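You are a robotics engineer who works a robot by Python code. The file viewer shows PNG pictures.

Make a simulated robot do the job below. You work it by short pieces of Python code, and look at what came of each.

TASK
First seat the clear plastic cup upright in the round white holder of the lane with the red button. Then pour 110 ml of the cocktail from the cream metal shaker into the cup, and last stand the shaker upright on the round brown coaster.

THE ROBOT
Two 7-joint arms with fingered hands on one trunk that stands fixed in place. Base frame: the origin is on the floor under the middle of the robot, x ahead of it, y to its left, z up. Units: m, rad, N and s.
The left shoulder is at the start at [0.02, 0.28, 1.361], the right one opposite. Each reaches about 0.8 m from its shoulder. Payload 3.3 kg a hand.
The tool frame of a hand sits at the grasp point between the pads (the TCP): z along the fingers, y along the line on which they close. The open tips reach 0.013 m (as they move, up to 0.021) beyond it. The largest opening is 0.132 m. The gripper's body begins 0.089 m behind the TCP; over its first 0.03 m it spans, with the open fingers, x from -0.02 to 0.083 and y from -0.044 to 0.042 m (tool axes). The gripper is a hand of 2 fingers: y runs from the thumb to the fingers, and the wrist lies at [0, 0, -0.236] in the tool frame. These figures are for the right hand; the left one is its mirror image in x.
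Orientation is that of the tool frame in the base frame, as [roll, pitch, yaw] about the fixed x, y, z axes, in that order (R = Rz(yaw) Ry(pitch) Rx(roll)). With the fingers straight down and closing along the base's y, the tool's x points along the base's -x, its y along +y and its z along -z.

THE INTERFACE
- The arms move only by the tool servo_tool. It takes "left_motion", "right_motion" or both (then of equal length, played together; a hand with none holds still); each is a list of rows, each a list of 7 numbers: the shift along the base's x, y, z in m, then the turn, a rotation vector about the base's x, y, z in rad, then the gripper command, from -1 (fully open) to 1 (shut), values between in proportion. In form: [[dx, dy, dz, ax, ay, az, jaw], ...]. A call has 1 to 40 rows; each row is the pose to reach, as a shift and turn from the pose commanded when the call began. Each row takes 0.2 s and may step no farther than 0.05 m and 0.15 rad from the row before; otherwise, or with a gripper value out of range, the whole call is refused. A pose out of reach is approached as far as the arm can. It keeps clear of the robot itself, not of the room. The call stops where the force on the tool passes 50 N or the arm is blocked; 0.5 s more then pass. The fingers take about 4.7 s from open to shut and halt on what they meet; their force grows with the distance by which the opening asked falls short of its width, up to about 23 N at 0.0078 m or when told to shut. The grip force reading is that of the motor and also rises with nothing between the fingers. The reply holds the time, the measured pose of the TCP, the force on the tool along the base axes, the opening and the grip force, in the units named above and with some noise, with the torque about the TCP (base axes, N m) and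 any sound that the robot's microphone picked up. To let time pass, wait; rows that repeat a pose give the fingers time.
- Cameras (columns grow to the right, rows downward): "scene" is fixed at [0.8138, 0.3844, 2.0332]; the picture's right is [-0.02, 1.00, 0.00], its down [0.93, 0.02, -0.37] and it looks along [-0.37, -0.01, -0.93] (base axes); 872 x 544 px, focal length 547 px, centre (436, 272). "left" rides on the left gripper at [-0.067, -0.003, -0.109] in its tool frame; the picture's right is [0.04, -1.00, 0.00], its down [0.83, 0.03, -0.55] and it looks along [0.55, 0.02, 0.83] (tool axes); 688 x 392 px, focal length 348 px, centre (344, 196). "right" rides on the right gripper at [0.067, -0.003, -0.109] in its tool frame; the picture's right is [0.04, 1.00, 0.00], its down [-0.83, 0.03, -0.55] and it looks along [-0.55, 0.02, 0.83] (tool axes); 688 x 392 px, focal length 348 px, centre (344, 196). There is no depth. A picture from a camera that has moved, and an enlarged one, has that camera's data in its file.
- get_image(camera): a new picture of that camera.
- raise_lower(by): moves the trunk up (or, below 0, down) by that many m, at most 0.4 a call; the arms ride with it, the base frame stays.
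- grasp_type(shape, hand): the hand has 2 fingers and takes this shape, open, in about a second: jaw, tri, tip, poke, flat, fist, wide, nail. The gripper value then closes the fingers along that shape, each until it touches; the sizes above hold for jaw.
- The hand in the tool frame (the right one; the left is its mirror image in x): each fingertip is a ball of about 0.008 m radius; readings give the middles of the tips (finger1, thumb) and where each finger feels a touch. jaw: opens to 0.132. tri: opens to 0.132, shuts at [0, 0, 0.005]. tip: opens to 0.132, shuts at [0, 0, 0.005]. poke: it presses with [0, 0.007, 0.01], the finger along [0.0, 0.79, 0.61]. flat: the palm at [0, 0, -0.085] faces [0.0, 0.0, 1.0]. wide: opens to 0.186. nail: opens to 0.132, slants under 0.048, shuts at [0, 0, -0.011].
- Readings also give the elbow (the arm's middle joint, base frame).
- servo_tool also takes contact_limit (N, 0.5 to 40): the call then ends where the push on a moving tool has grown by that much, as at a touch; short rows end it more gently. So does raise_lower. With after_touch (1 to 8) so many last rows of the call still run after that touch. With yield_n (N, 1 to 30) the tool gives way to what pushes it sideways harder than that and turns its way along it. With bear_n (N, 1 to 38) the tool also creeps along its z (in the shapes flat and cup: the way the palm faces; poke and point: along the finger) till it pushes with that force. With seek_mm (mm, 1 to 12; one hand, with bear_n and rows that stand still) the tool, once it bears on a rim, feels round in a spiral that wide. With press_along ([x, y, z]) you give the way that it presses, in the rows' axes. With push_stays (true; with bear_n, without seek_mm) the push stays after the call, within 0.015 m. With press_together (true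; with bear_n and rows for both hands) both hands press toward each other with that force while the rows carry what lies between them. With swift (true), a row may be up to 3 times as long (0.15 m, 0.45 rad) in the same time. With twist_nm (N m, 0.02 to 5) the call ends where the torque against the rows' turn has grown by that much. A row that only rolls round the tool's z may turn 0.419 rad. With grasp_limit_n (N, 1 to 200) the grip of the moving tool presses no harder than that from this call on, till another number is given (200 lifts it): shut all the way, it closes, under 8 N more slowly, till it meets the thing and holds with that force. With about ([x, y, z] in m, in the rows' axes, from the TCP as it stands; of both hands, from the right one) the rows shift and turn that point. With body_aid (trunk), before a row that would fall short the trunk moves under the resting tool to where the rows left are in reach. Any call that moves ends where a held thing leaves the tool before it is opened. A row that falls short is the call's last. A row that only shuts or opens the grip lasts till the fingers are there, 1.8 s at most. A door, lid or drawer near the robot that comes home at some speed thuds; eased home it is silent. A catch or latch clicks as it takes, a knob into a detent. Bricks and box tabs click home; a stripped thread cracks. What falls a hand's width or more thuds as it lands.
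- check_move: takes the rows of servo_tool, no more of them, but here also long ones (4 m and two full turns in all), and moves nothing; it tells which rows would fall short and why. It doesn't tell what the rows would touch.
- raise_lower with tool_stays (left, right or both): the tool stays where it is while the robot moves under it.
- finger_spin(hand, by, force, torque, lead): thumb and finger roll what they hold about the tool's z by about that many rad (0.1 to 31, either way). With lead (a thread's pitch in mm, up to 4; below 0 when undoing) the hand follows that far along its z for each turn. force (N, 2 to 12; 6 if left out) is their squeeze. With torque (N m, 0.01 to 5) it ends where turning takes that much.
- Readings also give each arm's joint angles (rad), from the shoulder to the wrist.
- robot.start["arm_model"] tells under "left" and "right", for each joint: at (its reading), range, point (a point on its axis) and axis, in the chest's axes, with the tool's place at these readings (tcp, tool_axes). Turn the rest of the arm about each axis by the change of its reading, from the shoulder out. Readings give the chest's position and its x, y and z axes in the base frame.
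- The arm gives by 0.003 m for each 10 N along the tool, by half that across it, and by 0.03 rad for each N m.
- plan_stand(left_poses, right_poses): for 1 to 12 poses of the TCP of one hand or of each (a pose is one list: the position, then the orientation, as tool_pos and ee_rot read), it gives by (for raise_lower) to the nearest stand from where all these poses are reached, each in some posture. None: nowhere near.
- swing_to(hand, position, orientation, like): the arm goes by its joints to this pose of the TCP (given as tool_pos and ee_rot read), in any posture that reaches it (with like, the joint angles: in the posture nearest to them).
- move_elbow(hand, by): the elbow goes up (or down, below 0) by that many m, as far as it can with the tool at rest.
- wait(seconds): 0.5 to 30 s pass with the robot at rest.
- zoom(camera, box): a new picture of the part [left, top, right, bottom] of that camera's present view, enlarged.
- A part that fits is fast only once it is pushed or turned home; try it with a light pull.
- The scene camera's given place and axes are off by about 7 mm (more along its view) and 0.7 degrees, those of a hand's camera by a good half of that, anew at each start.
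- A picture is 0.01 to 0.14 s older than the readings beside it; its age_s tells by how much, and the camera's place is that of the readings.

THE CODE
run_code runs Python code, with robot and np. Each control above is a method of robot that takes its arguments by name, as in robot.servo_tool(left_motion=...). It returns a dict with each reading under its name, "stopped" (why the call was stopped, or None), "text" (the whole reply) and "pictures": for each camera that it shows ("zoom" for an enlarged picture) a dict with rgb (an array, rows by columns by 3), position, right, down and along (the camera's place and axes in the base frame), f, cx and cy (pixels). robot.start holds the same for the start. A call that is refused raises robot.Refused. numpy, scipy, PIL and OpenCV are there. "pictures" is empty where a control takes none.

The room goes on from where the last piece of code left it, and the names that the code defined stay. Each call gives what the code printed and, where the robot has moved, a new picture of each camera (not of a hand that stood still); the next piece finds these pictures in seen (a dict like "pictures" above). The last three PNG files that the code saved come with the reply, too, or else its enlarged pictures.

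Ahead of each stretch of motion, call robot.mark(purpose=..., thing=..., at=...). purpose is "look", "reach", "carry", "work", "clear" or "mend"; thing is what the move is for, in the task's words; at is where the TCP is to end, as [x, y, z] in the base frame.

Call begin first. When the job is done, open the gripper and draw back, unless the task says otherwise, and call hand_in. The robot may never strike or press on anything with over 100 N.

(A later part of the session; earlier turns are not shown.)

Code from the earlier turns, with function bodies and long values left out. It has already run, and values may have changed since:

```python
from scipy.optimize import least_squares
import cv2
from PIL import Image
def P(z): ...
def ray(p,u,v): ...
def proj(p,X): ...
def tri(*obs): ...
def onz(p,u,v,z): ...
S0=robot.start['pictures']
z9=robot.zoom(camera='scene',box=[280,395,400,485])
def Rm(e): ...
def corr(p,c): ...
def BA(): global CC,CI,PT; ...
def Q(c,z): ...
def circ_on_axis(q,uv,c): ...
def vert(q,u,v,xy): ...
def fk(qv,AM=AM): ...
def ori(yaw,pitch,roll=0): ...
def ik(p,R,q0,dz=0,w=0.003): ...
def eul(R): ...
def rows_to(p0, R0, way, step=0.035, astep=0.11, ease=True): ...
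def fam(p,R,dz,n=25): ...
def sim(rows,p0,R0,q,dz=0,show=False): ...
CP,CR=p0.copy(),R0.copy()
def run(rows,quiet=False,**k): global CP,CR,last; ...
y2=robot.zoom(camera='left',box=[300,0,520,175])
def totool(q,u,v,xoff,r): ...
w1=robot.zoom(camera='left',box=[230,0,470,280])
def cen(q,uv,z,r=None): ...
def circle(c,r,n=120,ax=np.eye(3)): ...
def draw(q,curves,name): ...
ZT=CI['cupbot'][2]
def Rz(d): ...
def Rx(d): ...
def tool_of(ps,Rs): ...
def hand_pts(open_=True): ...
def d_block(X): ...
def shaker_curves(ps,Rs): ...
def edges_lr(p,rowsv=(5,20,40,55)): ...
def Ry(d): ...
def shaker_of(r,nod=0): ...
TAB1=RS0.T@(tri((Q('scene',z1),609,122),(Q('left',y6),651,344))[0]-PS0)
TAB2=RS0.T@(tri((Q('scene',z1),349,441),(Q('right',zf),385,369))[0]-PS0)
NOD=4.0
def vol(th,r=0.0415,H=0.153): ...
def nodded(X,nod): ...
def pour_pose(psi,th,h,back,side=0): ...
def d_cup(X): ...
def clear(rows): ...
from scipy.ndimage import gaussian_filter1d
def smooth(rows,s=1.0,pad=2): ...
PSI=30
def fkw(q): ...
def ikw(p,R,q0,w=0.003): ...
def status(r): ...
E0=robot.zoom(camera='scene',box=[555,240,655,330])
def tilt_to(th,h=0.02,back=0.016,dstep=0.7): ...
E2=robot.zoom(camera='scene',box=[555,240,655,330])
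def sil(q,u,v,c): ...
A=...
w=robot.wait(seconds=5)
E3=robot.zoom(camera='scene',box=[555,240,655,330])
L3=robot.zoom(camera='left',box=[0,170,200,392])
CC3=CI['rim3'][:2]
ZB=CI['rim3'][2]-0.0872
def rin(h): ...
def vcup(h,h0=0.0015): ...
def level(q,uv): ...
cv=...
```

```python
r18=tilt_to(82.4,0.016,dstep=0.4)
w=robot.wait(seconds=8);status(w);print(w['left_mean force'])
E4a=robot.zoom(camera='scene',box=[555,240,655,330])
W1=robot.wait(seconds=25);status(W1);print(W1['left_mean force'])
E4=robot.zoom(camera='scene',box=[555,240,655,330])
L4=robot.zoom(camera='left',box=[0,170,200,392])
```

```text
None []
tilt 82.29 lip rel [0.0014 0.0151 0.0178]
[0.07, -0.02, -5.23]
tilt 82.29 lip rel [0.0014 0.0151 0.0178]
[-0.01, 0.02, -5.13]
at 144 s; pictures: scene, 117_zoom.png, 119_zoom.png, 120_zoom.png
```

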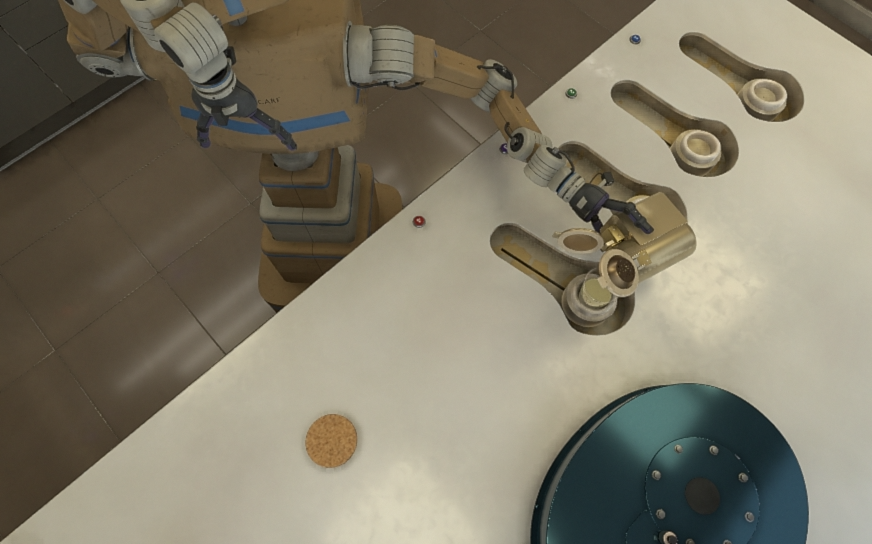

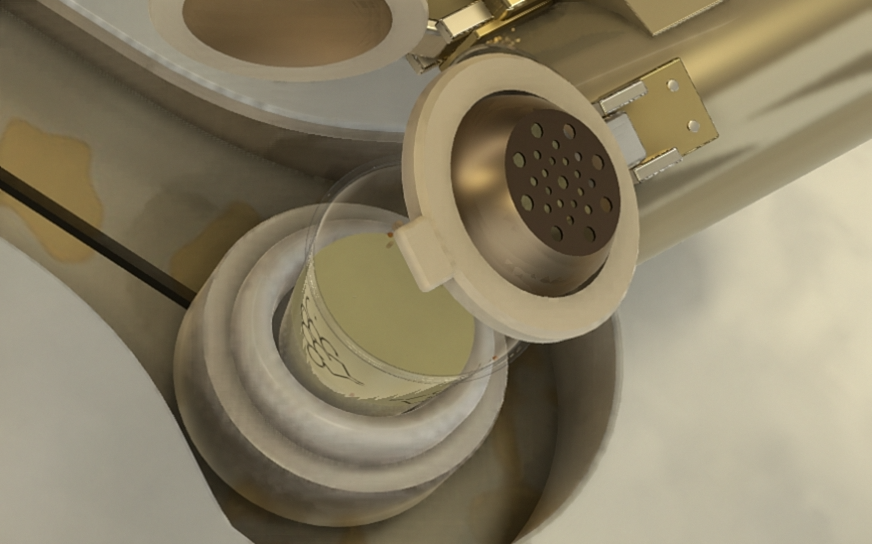

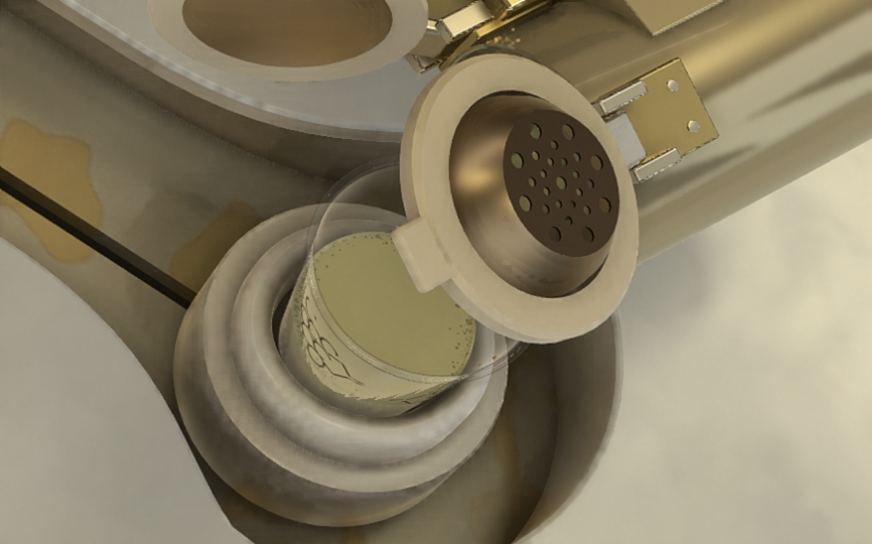

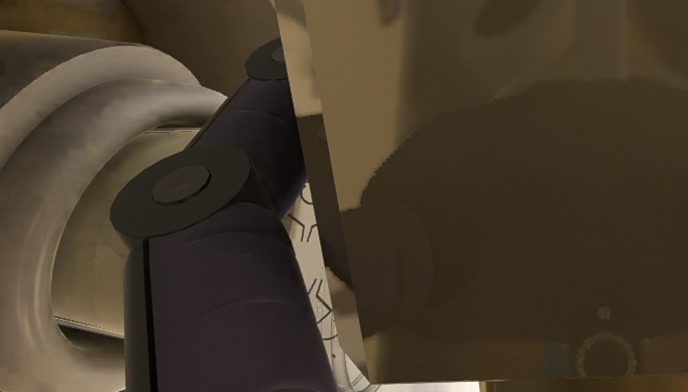

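```python
level(Q('scene',E4),[(378,232),(340,239),(476,325)])
from scipy.ndimage import map_coordinates
def unwrap(q,name,h0=-0.01,h1=0.10,a0=40,a1=240,c=None):
    c=CC3 if c is None else c
    hs=np.arange(h1,h0,-0.0002);an=np.radians(np.linspace(a0,a1,420))
    X=np.stack([c[0]+np.outer(rin(hs),np.cos(an)),c[1]+np.outer(rin(hs),np.sin(an)),ZB+np.outer(hs,np.ones_like(an))],-1)
    uv=proj(q,X);im=np.stack([map_coordinates(q['rgb'][...,k].astype(float),[uv[...,1],uv[...,0]],order=1) for k in range(3)],-1)
    im=np.clip((im-50)*1.9,0,255).astype(np.uint8).copy()
    for h in range(0,100,10):
        y=int(round((h1-h/1000)/0.0002));cv2.line(im,(0,y),(12,y),(255,0,0),1);cv2.line(im,(205,y),(215,y),(255,0,0),1);cv2.putText(im,str(h),(14,y+4),0,0.4,(255,0,0))
    return im
Image.fromarray(np.concatenate([unwrap(Q('scene',E0),''),unwrap(Q('scene',E3),''),unwrap(Q('scene',E4),'')],1)).save('a.png')
im=Image.fromarray(P(y2)['rgb']).crop((215,0,435,125)).resize((880,500),Image.LANCZOS);im.save('b.png')
im=Image.fromarray(P(E4)['rgb']).crop((260,200,520,440)).resize((1040,960),Image.LANCZOS);im.save('c.png')
```

```text
h [0.0366 0.0366 0.0379] V [94.6 94.9 98.7]
at 144 s; pictures: a.png, b.png, c.png
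```

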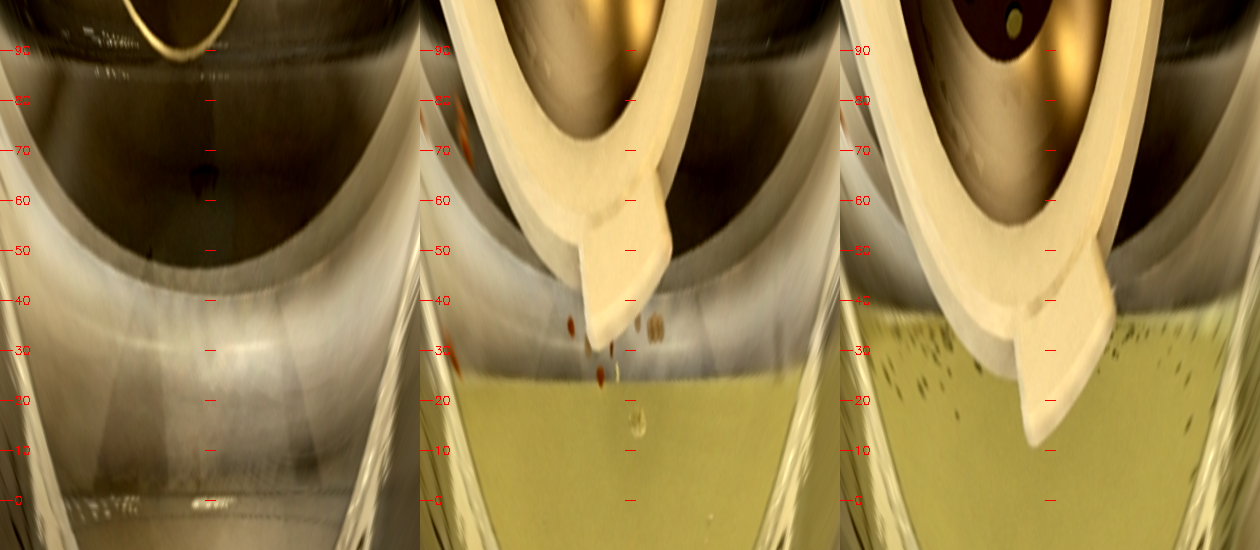

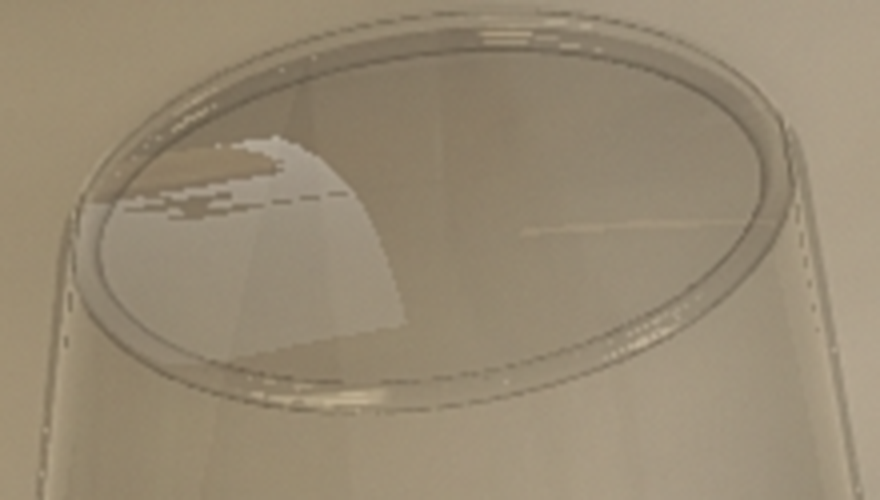

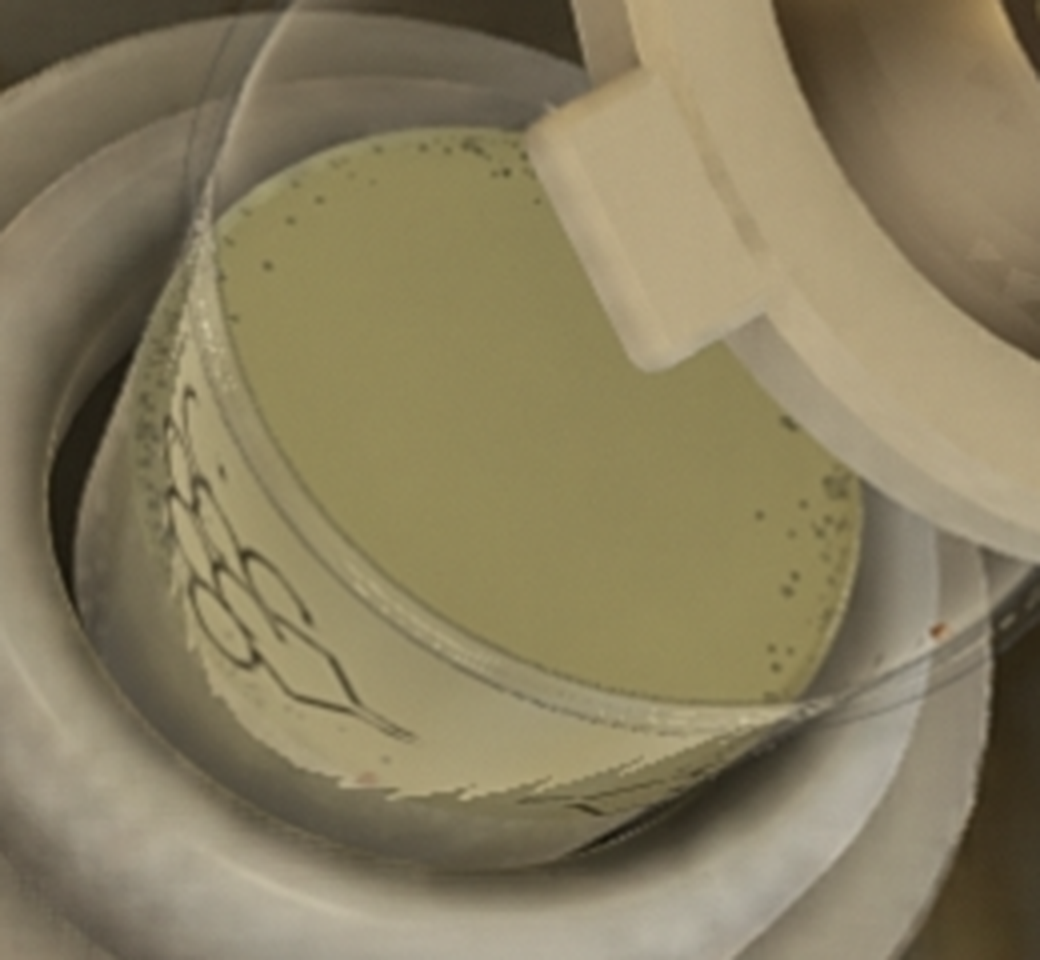

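```python
r19=tilt_to(83.2,0.016,dstep=0.3)
w=robot.wait(seconds=10);status(w);print(w['left_mean force'])
E5=robot.zoom(camera='scene',box=[555,240,655,330])
def autolevel(q,angs):
    hs=np.arange(0.015,0.055,0.0001);out=[]
    for a in np.radians(angs):
        pr=0
        for da in (-0.04,-0.02,0,0.02,0.04):
            X=np.stack([CC3[0]+rin(hs)*np.cos(a+da),CC3[1]+rin(hs)*np.sin(a+da),ZB+hs],-1);uv=proj(q,X)
            c=[map_coordinates(q['rgb'][...,k].astype(float),[uv[:,1],uv[:,0]],order=1) for k in range(3)];pr=pr+(c[1]-c[2])/(c[1]+c[2])
        g=gaussian_filter1d(pr,6,order=1);out.append(hs[np.argmin(g)])
    out=np.array(out);print((out*1000).round(1),vcup(out).round(1));return out
for E in (E3,E4a,E4,E5): autolevel(Q('scene',E),[55,60,185,190,200,210])
```

```text
None []
tilt 83.03 lip rel [0.0015 0.0146 0.0191]
[-0.06, 0.06, -4.97]
[31.4 27.1 24.8 25.2 25.7 25.9] [79.  66.5 60.  61.1 62.5 63.1]
[39.2 37.1 36.3 36.6 37.1 37.6] [102.8  96.3  93.8  94.8  96.3  97.8]
[36.6 35.7 38.1 38.2 35.3 36. ] [94.8 92.  99.4 99.7 90.8 92.9]
[42.9 41.8 40.5 40.4 40.7 41.5] [114.6 111.1 106.9 106.6 107.6 110.1]
at 155 s; pictures: scene, 124_zoom.png
```

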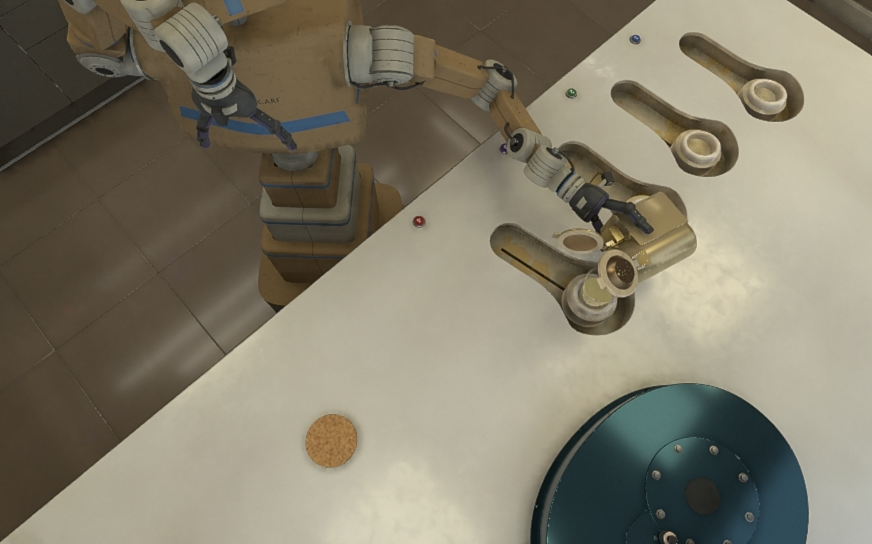

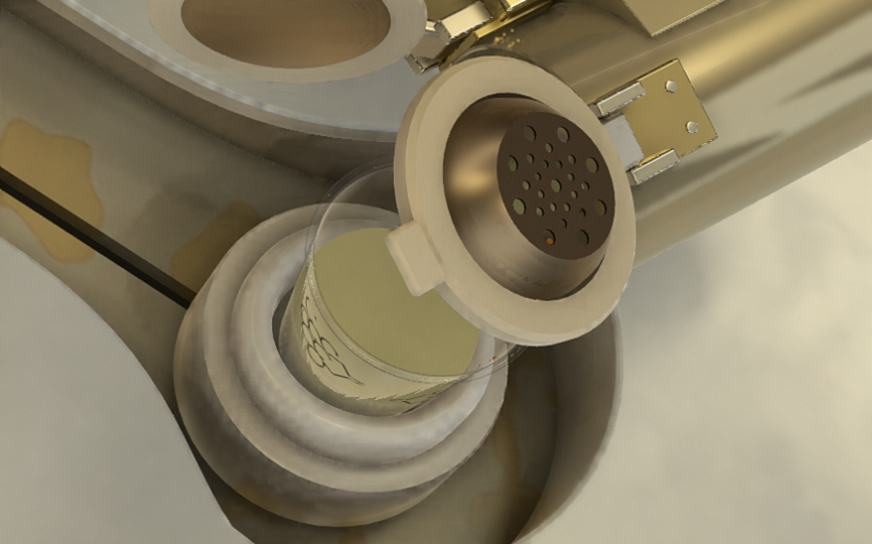

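```python
p,R=pour_pose(PSI,68,0.036,0.018,0.001)
r20=run(rows_to(CP,CR,[(p,R,1,0.006)],astep=np.radians(2.5)),quiet=True);print(r20['stopped'])
W2=robot.wait(seconds=20);status(W2);print(W2['left_mean force'],W2['left_torque'])
E6=robot.zoom(camera='scene',box=[555,240,655,330])
o=autolevel(Q('scene',E6),[55,70,90,110,130,150,170,190,210])
Image.fromarray(np.concatenate([unwrap(Q('scene',E0),''),unwrap(Q('scene',E6),'')],1)).save('a.png')
s10=robot.zoom(camera='scene',box=[550,205,700,335])
draw(Q('scene',s10),shaker_curves(*shaker_of(W2,NOD))[2:],'b.png')
for nod in (0,2,4):
    ps,Rs=shaker_of(W2,nod);print(nod,proj(Q('scene',s10),ps+Rs@TAB1),proj(Q('scene',s10),ps+Rs@TAB2))
```

```text
None
tilt 68.15 lip rel [0.0013 0.0166 0.0374]
[0.03, 0.07, -5.01] [-0.04, 0.01, 0.03]
[40.6 39.9 41.  40.9 40.5 41.4 41.1 40.3 38.7] [107.3 105.  108.5 108.2 106.9 109.8 108.8 106.3 101.3]
0 [183.6001  72.2195] [429.4914 253.5207]
2 [185.5179  83.0559] [441.2092 264.4943]
4 [187.858   94.0399] [453.1776 275.2055]
at 181 s; pictures: scene, left, a.png, b.png
```

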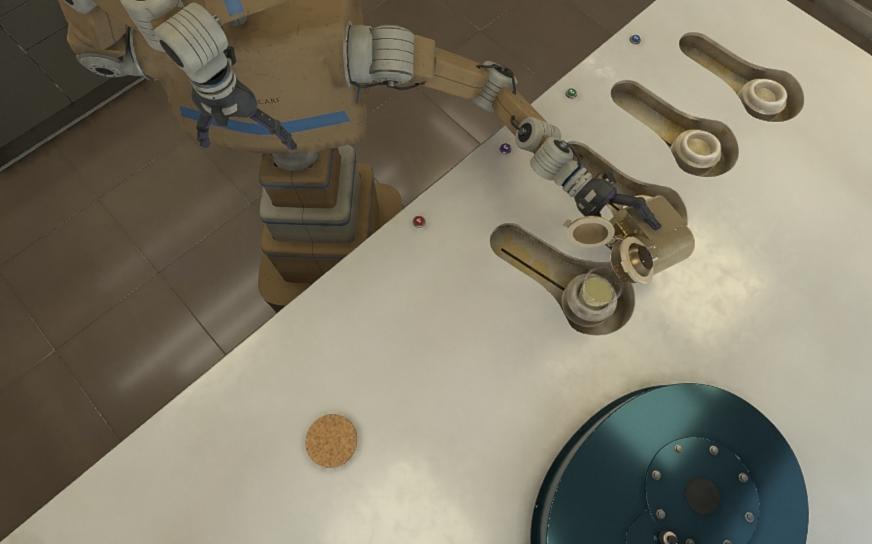

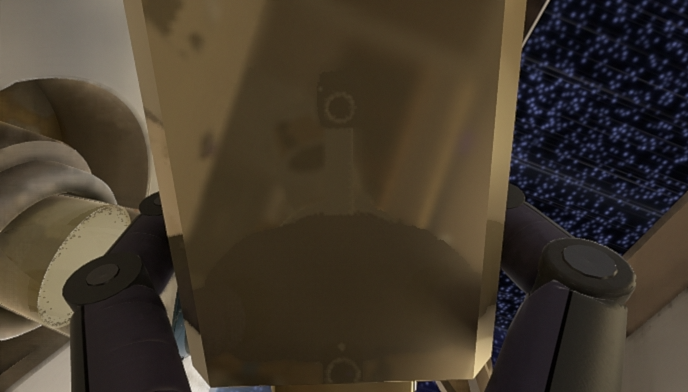

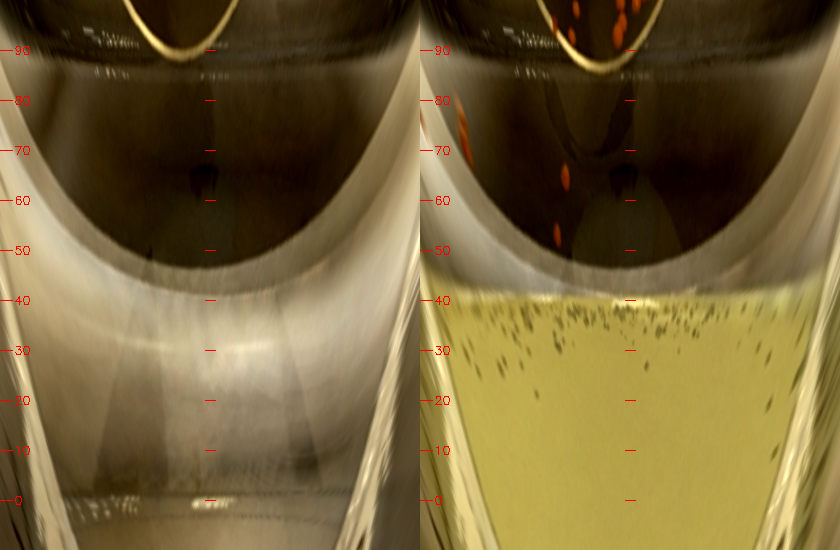

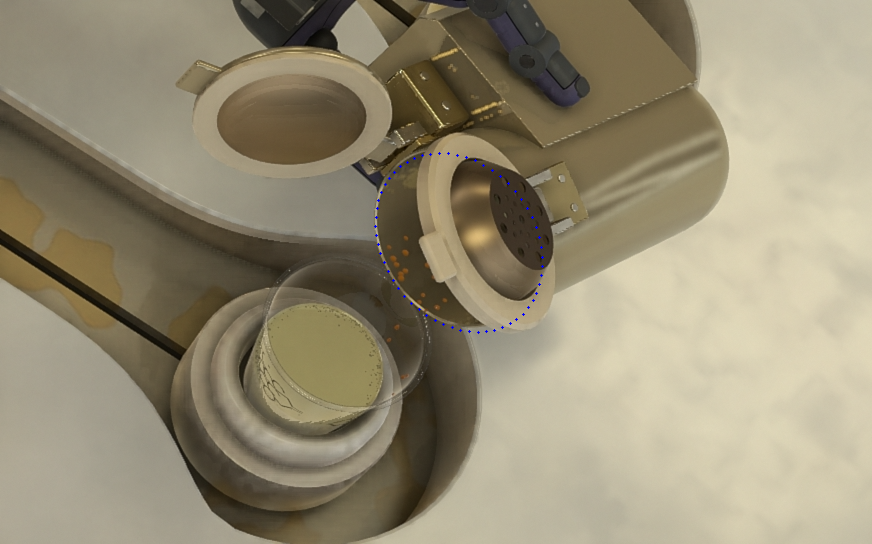

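```python
NOD=1.0
s11=robot.zoom(camera='scene',box=[280,395,400,485])
print('coaster change',np.abs(cv2.GaussianBlur(P(s11)['rgb'],(0,0),2).astype(float)-cv2.GaussianBlur(P(z9)['rgb'],(0,0),2)).max())
q=Q('scene',S0['scene']);print([onz(q,u,v,ZT)[:2] for u,v in ((530,535),(545,475),(580,425),(640,388))])
CO=CI['coaster'][:3].copy();PSE=-38
way=[pour_pose(PSI,45,0.115,0.03)+(1,),pour_pose(PSI-4,12,0.195,0.025)+(1,),tool_of(np.array([0.49,0.57,1.035]),Rz(2))+(1,),tool_of(CO+[-0.03,0.04,0.06],Rz(PSE+3))+(1,),tool_of(CO+[0,0,0.018],Rz(PSE))+(1,0.02)]
rows=smooth(rows_to(CP,CR,way,step=0.035,astep=0.11,ease=False),1.3,3)
print(len(rows));clear(rows)
print(robot.check_move(left_motion=rows[:40])['text'])
```

```text
coaster change 19.0
[array([0.8967, 0.5711]), array([0.7925, 0.6033]), array([0.6982, 0.6763]), array([0.6225, 0.8024])]
36
[0.346 0.789 1.047] tilt 67.2 cup 0.026 0.030 table 0.047 0.060
[0.346 0.79  1.051] tilt 65.0 cup 0.031 0.030 table 0.049 0.064
[0.345 0.792 1.059] tilt 61.0 cup 0.041 0.033 table 0.053 0.071
[0.344 0.795 1.07 ] tilt 55.6 cup 0.053 0.039 table 0.058 0.080
[0.344 0.797 1.081] tilt 49.6 cup 0.063 0.048 table 0.065 0.090
[0.345 0.797 1.091] tilt 43.5 cup 0.068 0.058 table 0.072 0.100
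[0.347 0.796 1.1  ] tilt 37.4 cup 0.068 0.067 table 0.078 0.110
[0.349 0.793 1.108] tilt 31.4 cup 0.063 0.077 table 0.084 0.118
[0.353 0.789 1.115] tilt 25.4 cup 0.053 0.087 table 0.091 0.127
[0.357 0.783 1.122] tilt 19.7 cup 0.043 0.097 table 0.098 0.135
[0.364 0.772 1.127] tilt 15.0 cup 0.036 0.106 table 0.104 0.142
[0.373 0.752 1.129] tilt 11.5 cup 0.039 0.111 table 0.108 0.146
[0.385 0.725 1.129] tilt 9.1 cup 0.040 0.114 table 0.109 0.148
[0.399 0.695 1.128] tilt 7.2 cup 0.042 0.119 table 0.109 0.148
[0.413 0.664 1.127] tilt 5.4 cup 0.046 0.124 table 0.109 0.148
[0.427 0.634 1.126] tilt 3.7 cup 0.046 0.121 table 0.109 0.147
[0.442 0.603 1.125] tilt 2.1 cup 0.058 0.122 table 0.109 0.146
[0.458 0.573 1.122] tilt 1.0 cup 0.086 0.128 table 0.107 0.145
[0.475 0.544 1.119] tilt 0.3 cup 0.106 0.133 table 0.105 0.142
[0.494 0.517 1.116] tilt 0.1 cup 0.129 0.141 table 0.101 0.138
[0.514 0.489 1.112] tilt 0.0 cup 0.155 0.153 table 0.097 0.134
[0.533 0.462 1.108] tilt 0.0 cup 0.183 0.169 table 0.093 0.130
[0.553 0.434 1.104] tilt 0.0 cup 0.213 0.185 table 0.089 0.126
[0.573 0.407 1.1  ] tilt 0.0 cup 0.244 0.202 table 0.085 0.122
[0.592 0.379 1.096] tilt 0.0 cup 0.275 0.222 table 0.081 0.118
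[0.612 0.352 1.092] tilt 0.0 cup 0.308 0.241 table 0.077 0.114
[0.632 0.324 1.088] tilt 0.0 cup 0.340 0.252 table 0.073 0.110
[0.651 0.298 1.083] tilt 0.0 cup 0.371 0.266 table 0.069 0.106
[0.668 0.273 1.078] tilt 0.0 cup 0.401 0.281 table 0.063 0.100
[0.683 0.253 1.07 ] tilt 0.0 cup 0.426 0.294 table 0.055 0.092
[0.695 0.238 1.06 ] tilt 0.0 cup 0.445 0.304 table 0.045 0.082
[0.704 0.226 1.049] tilt 0.0 cup 0.460 0.312 table 0.035 0.072
[0.71  0.218 1.041] tilt 0.0 cup 0.469 0.317 table 0.027 0.063
[0.714 0.214 1.037] tilt 0.0 cup 0.474 0.320 table 0.022 0.059
[0.715 0.213 1.035] tilt 0.0 cup 0.476 0.321 table 0.021 0.058
[0.715 0.213 1.035] tilt 0.0 cup 0.477 0.321 table 0.021 0.057
every row is in reach
left fingertips at the last pose, as now bent (base frame): [[0.69, 0.171, 1.035], [0.747, 0.246, 1.035]]
at 181 s; pictures: scene, 131_zoom.png
```

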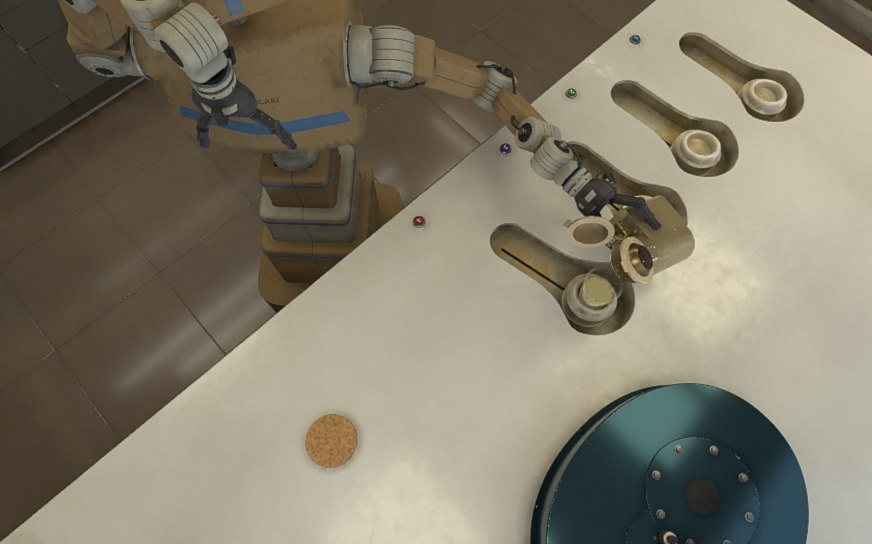

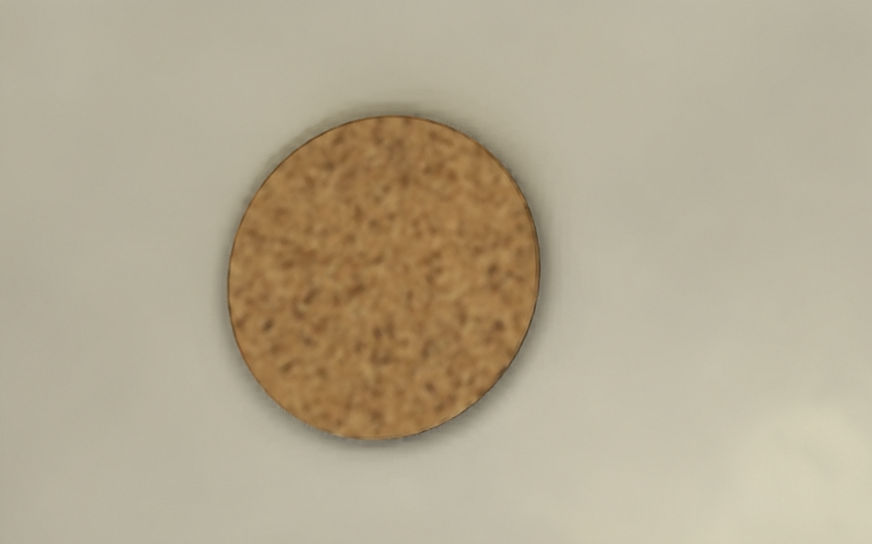

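```python
TG=CO+Rz(PSE)@[0.005,0,0]
way[-1]=tool_of(TG+[0,0,0.02],Rz(PSE))+(1,0.02)
rows=smooth(rows_to(CP,CR,way,step=0.033,astep=0.105,ease=False),1.3,3);print(len(rows))
robot.mark(purpose='carry',thing='cream metal shaker',at=[float(v) for v in tool_of(TG,Rz(PSE))[0]])
r21=run(rows)
s12=robot.zoom(camera='scene',box=[255,370,415,510])
draw(Q('scene',s12),shaker_curves(*shaker_of(r21,0))+[(circle(CO,0.0497,60),(255,255,0))],'b.png')
for nod in (-2,0,2,4):
    ps,Rs=shaker_of(r21,nod);print(nod,ps-TG,proj(Q('scene',s12),ps+Rs@TAB1),proj(Q('scene',s12),ps+Rs@TAB2))
```

```text
37
t: 189.2
left_tool_pos: [0.7196, 0.2091, 1.0392]
left_ee_rot: [3.137, -1.256, -0.652]
left_contact_force: [0.1, -0.1, -4.6]
left_torque: [-0.01, 0.05, 0.03]
left_width: 0.0772
left_grasp_force: 22.9
left_shape: jaw
left_fingertips: [[0.0004, 0.0474, 0.0059], [0.0002, -0.0455, 0.0054]]
left_touch: [[0.0003, 0.0432, 0.006], [-0.0003, -0.0411, 0.0054]]
left_joint angles: [1.241, 0.457, -0.696, 0.846, -0.761, 0.009, -0.754]
left_elbow: [0.2866, 0.391, 1.104]
left joints allow a turn about the tool's z of: [3.491, -6.283]
trunk travel left (down, up): [-0.462, 0.299]
chest position: [0.0111, 0.0016, 1.1808]
chest axes: [[0.9994, -0.0001, -0.0338], [0.0, 1.0, -0.002], [0.0338, 0.002, 0.9994]]
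cmd [0.7189 0.2096 1.0371] stopped None
-2 [ 0.0033 -0.0024  0.0232] [515.3923  -3.7712] [398.3939 403.1793]
0 [ 0.0009 -0.0006  0.0222] [505.5299   4.7257] [387.5738 417.0952]
2 [-0.0015  0.0013  0.0212] [495.4435  13.6071] [376.9783 430.8782]
4 [-0.0039  0.0032  0.0204] [485.1475  22.8632] [366.6292 444.4998]
at 189 s; pictures: scene, left, b.png
```

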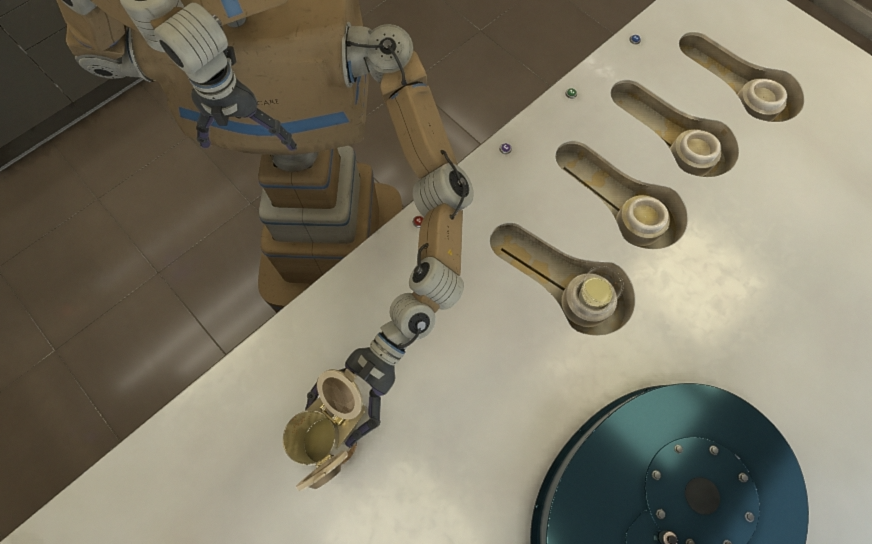

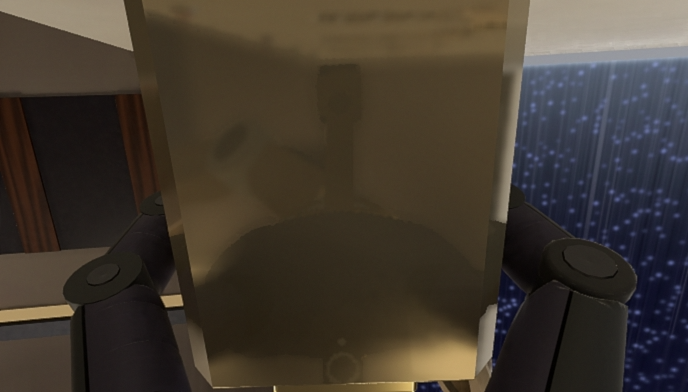

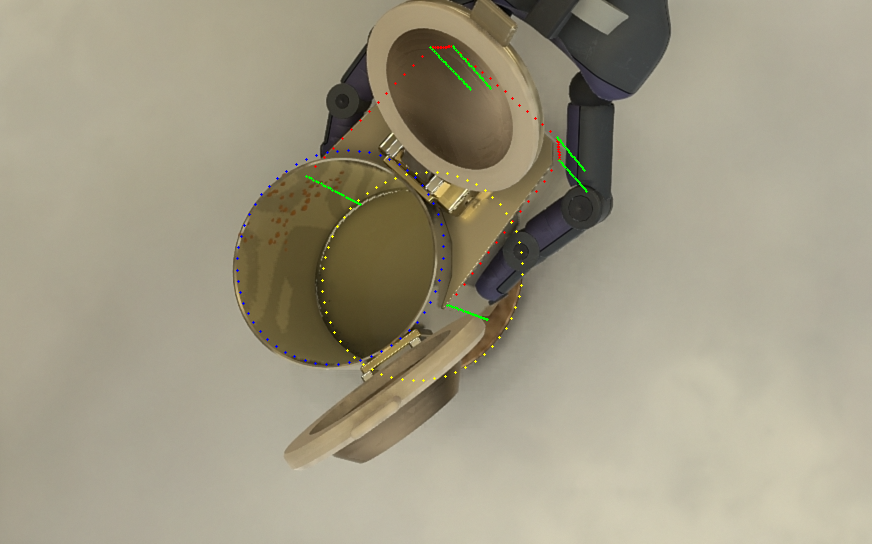

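```python
rows=[[-0.001,0.001,-z,0,0,0,1] for z in (0.004,0.009,0.013,0.016,0.018,0.02,0.0215,0.023,0.0245,0.026,0.0275)]
r22=run(rows,contact_limit=4)
ps,Rs=shaker_of(r22,0);print(ps,ps-CO)
```

```text
t: 191.5
left_tool_pos: [0.7185, 0.2094, 1.0197]
left_ee_rot: [3.137, -1.256, -0.652]
left_contact_force: [-0.4, 0.8, -2.6]
left_torque: [-0.03, 0.0, 0.0]
left_width: 0.0772
left_grasp_force: 23.4
left_shape: jaw
left_fingertips: [[0.0004, 0.0474, 0.0059], [0.0002, -0.0455, 0.0054]]
left_touch: [[0.0001, 0.0426, 0.0057], [0.001, -0.0409, 0.0059]]
left_joint angles: [1.204, 0.456, -0.703, 0.833, -0.73, 0.035, -0.78]
left_elbow: [0.2822, 0.391, 1.0986]
left joints allow a turn about the tool's z of: [3.491, -6.283]
trunk travel left (down, up): [-0.463, 0.298]
chest position: [0.0107, 0.0014, 1.1808]
chest axes: [[0.9994, -0.0001, -0.0334], [0.0, 1.0, -0.0019], [0.0334, 0.0019, 0.9994]]
stopped in row 9 (left hand): the force on the tool changed by as much as was asked; the commanded pose now lies on the row's line, as far along as the tool got
cmd [0.7185 0.2094 1.0197] stopped stopped in row 9 (left hand): the force on the tool changed by as much as was asked; the commanded pose now lies on the row's line, as far along as the tool got
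[0.7451 0.1885 0.9312] [ 0.0038 -0.0034  0.0027]
at 191 s; pictures: scene, left
```

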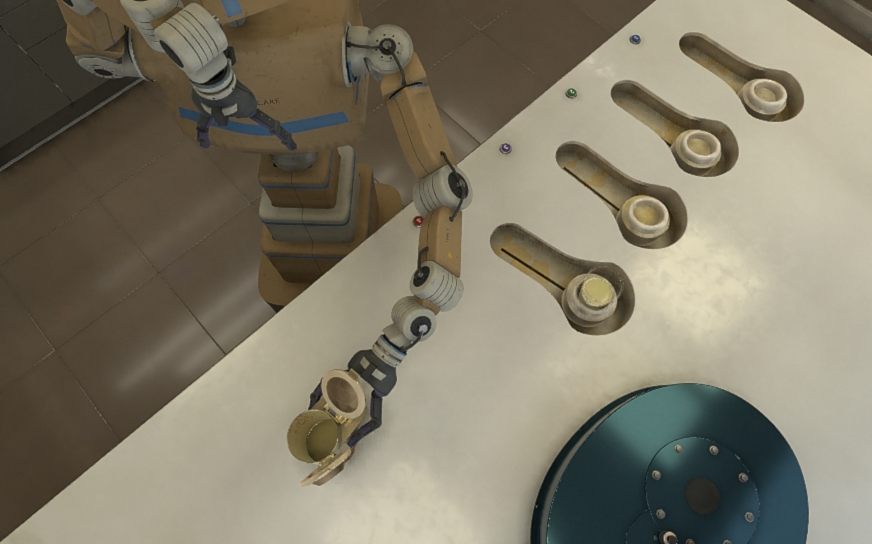

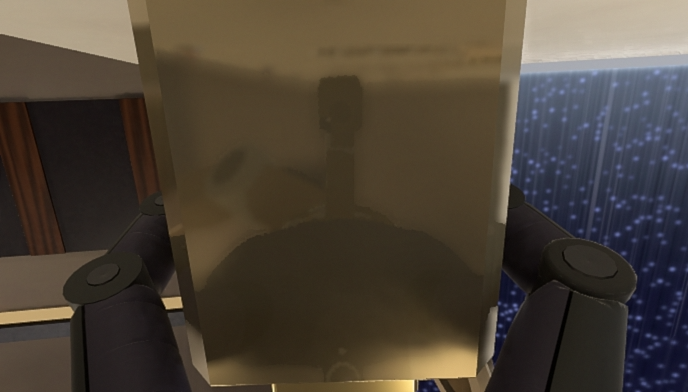

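```python
pend=CP+Rz(PSE)@[-0.21,0,0.09]
robot.mark(purpose='clear',thing='cream metal shaker',at=[float(v) for v in pend])
r23=run([[0,0,0,0,0,0,-1]])
s13=robot.zoom(camera='scene',box=[255,360,415,510])
draw(Q('scene',s13),shaker_curves(np.array([0.7451,0.1885,0.929]),Rz(PSE+0.6))+[(circle(CO,0.0497,60),(255,255,0))],'b.png')
```

```text
t: 192.8
left_tool_pos: [0.7186, 0.2096, 1.0198]
left_ee_rot: [3.139, -1.258, -0.654]
left_contact_force: [-0.2, 0.6, 0.6]
left_mean force: [-0.16, -0.02, -0.6]
left_torque: [-0.03, 0.02, 0.03]
left_width: 0.132
left_grasp_force: 0.0
left_shape: jaw
left_fingertips: [[0.0003, 0.074, 0.0062], [0.0005, -0.0753, 0.0053]]
left_joint angles: [1.206, 0.454, -0.703, 0.829, -0.728, 0.038, -0.782]
left_elbow: [0.2808, 0.3914, 1.0963]
left joints allow a turn about the tool's z of: [3.491, -6.283]
trunk travel left (down, up): [-0.463, 0.298]
chest position: [0.011, 0.0025, 1.1799]
chest axes: [[0.9994, -0.0001, -0.0332], [0.0, 1.0, -0.0018], [0.0332, 0.0018, 0.9994]]
cmd [0.7185 0.2094 1.0197] stopped None
at 193 s; pictures: scene, left, b.png
```

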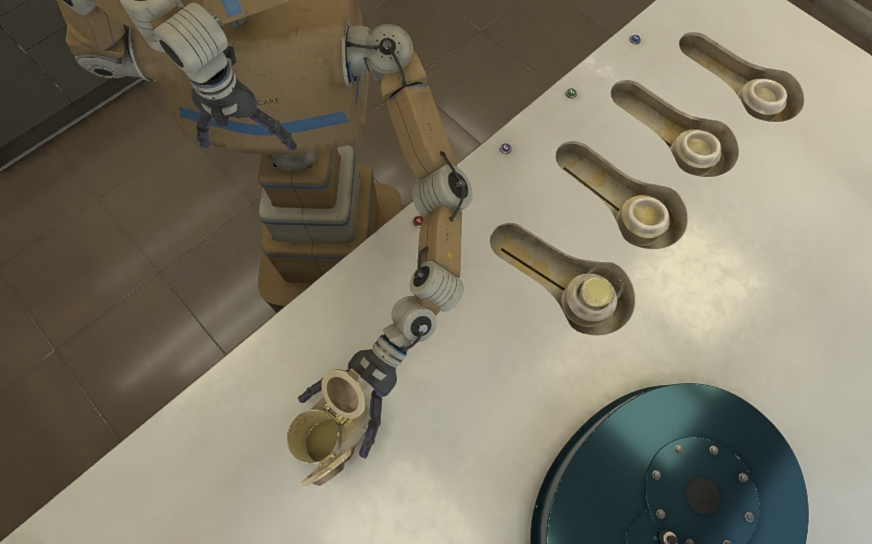

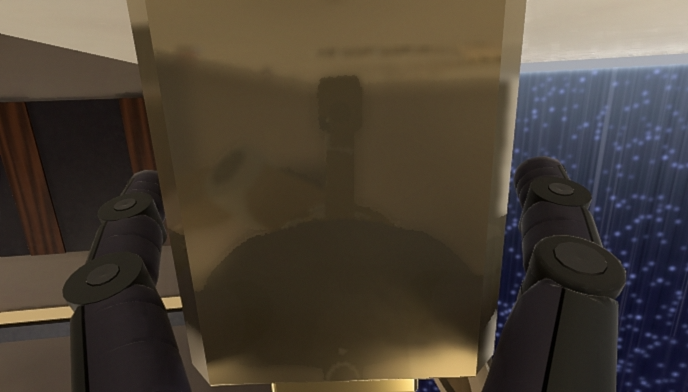

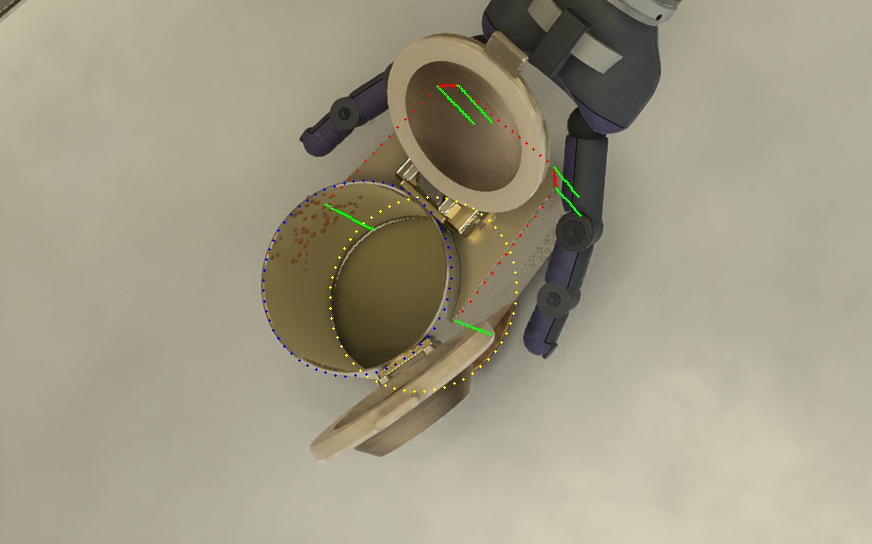

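```python
pend=CP+Rz(PSE)@[-0.21,0,0.06]
rows=rows_to(CP,CR,[(CP+Rz(PSE)@[-0.115,0,0.008],CR,-1,0.025),(pend,ori(PSE,28,180),-1)])
c=robot.check_move(left_motion=rows)['text'];print(c)
if c.startswith('every'):
    robot.mark(purpose='clear',thing='cream metal shaker',at=[float(v) for v in pend])
    r24=run(rows)
    f1=robot.zoom(camera='scene',box=[530,230,680,345])
    autolevel(Q('scene',f1),[70,110,150,190])
    f2=robot.zoom(camera='right',box=[340,270,500,392])
    f3=robot.zoom(camera='scene',box=[255,360,415,510])
```

```text
every row is in reach
left fingertips at the last pose, as now bent (base frame): [[0.511, 0.278, 1.076], [0.602, 0.396, 1.076]]
t: 195.3
left_tool_pos: [0.5518, 0.3395, 1.0793]
left_ee_rot: [3.131, -1.083, -0.65]
left_contact_force: [0.8, 0.0, 0.1]
left_torque: [-0.02, -0.01, 0.01]
left_width: 0.132
left_grasp_force: 0.1
left_shape: jaw
left_fingertips: [[0.0003, 0.074, 0.0062], [0.0005, -0.0753, 0.0053]]
left_joint angles: [1.012, 1.061, -0.421, 1.639, -1.15, 0.033, -0.283]
left_elbow: [0.168, 0.5303, 1.1165]
left joints allow a turn about the tool's z of: [2.793, -3.316]
trunk travel left (down, up): [-0.463, 0.298]
chest position: [0.0099, 0.003, 1.1806]
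chest axes: [[0.9995, -0.0001, -0.0324], [0.0, 1.0, -0.0025], [0.0324, 0.0025, 0.9995]]
cmd [0.553  0.3387 1.0797] stopped None
[40.  40.8 38.7 32.5] [105.4 107.9 101.3  82.3]
at 195 s; pictures: scene, left, 144_zoom.png, 145_zoom.png, 146_zoom.png
```

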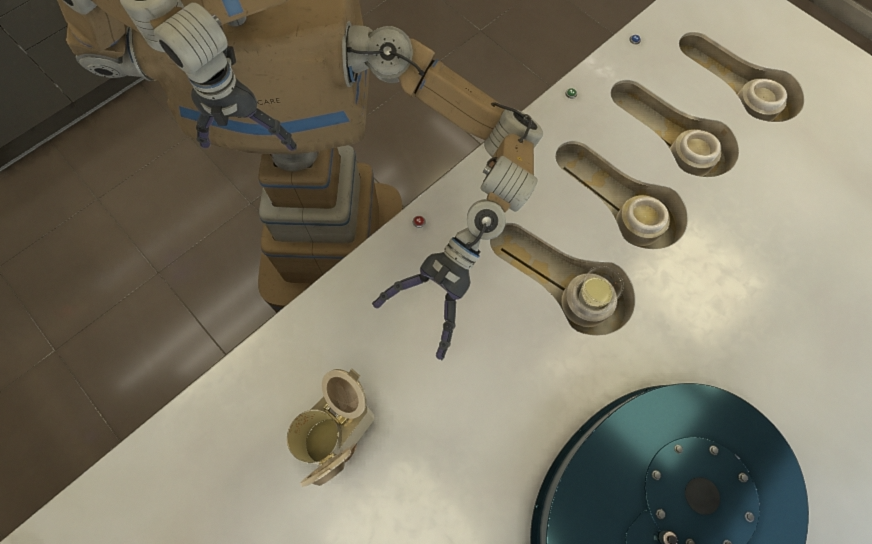

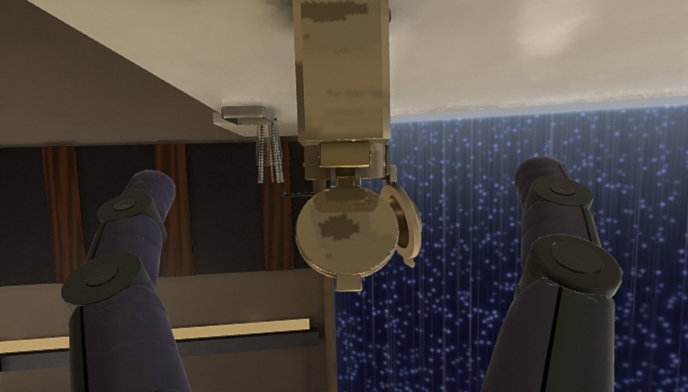

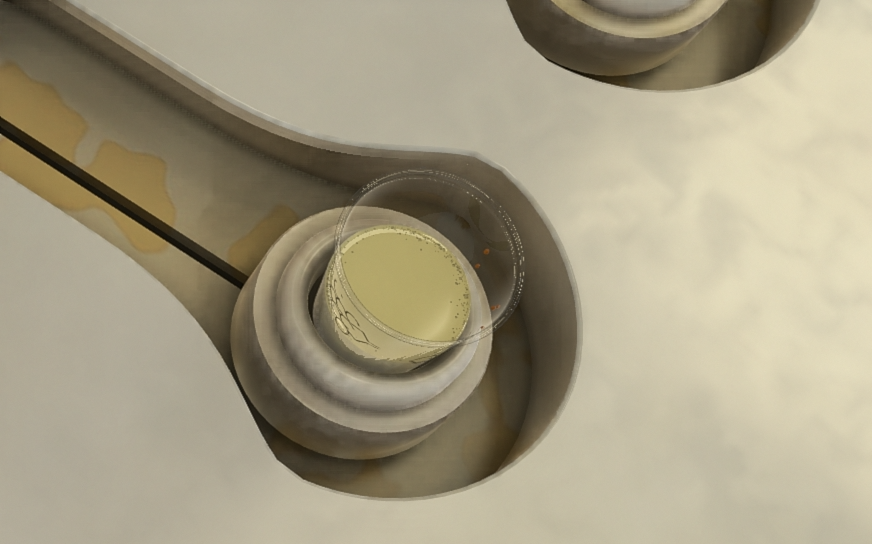

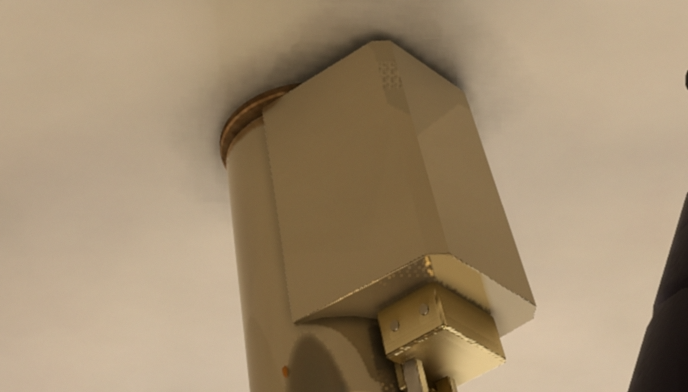

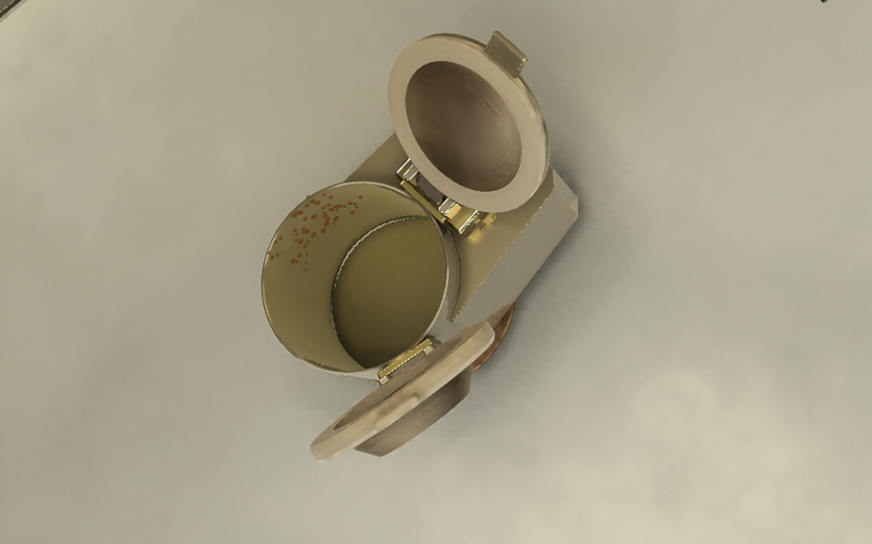

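Request:
hand_in()

```text
Handed in.
```

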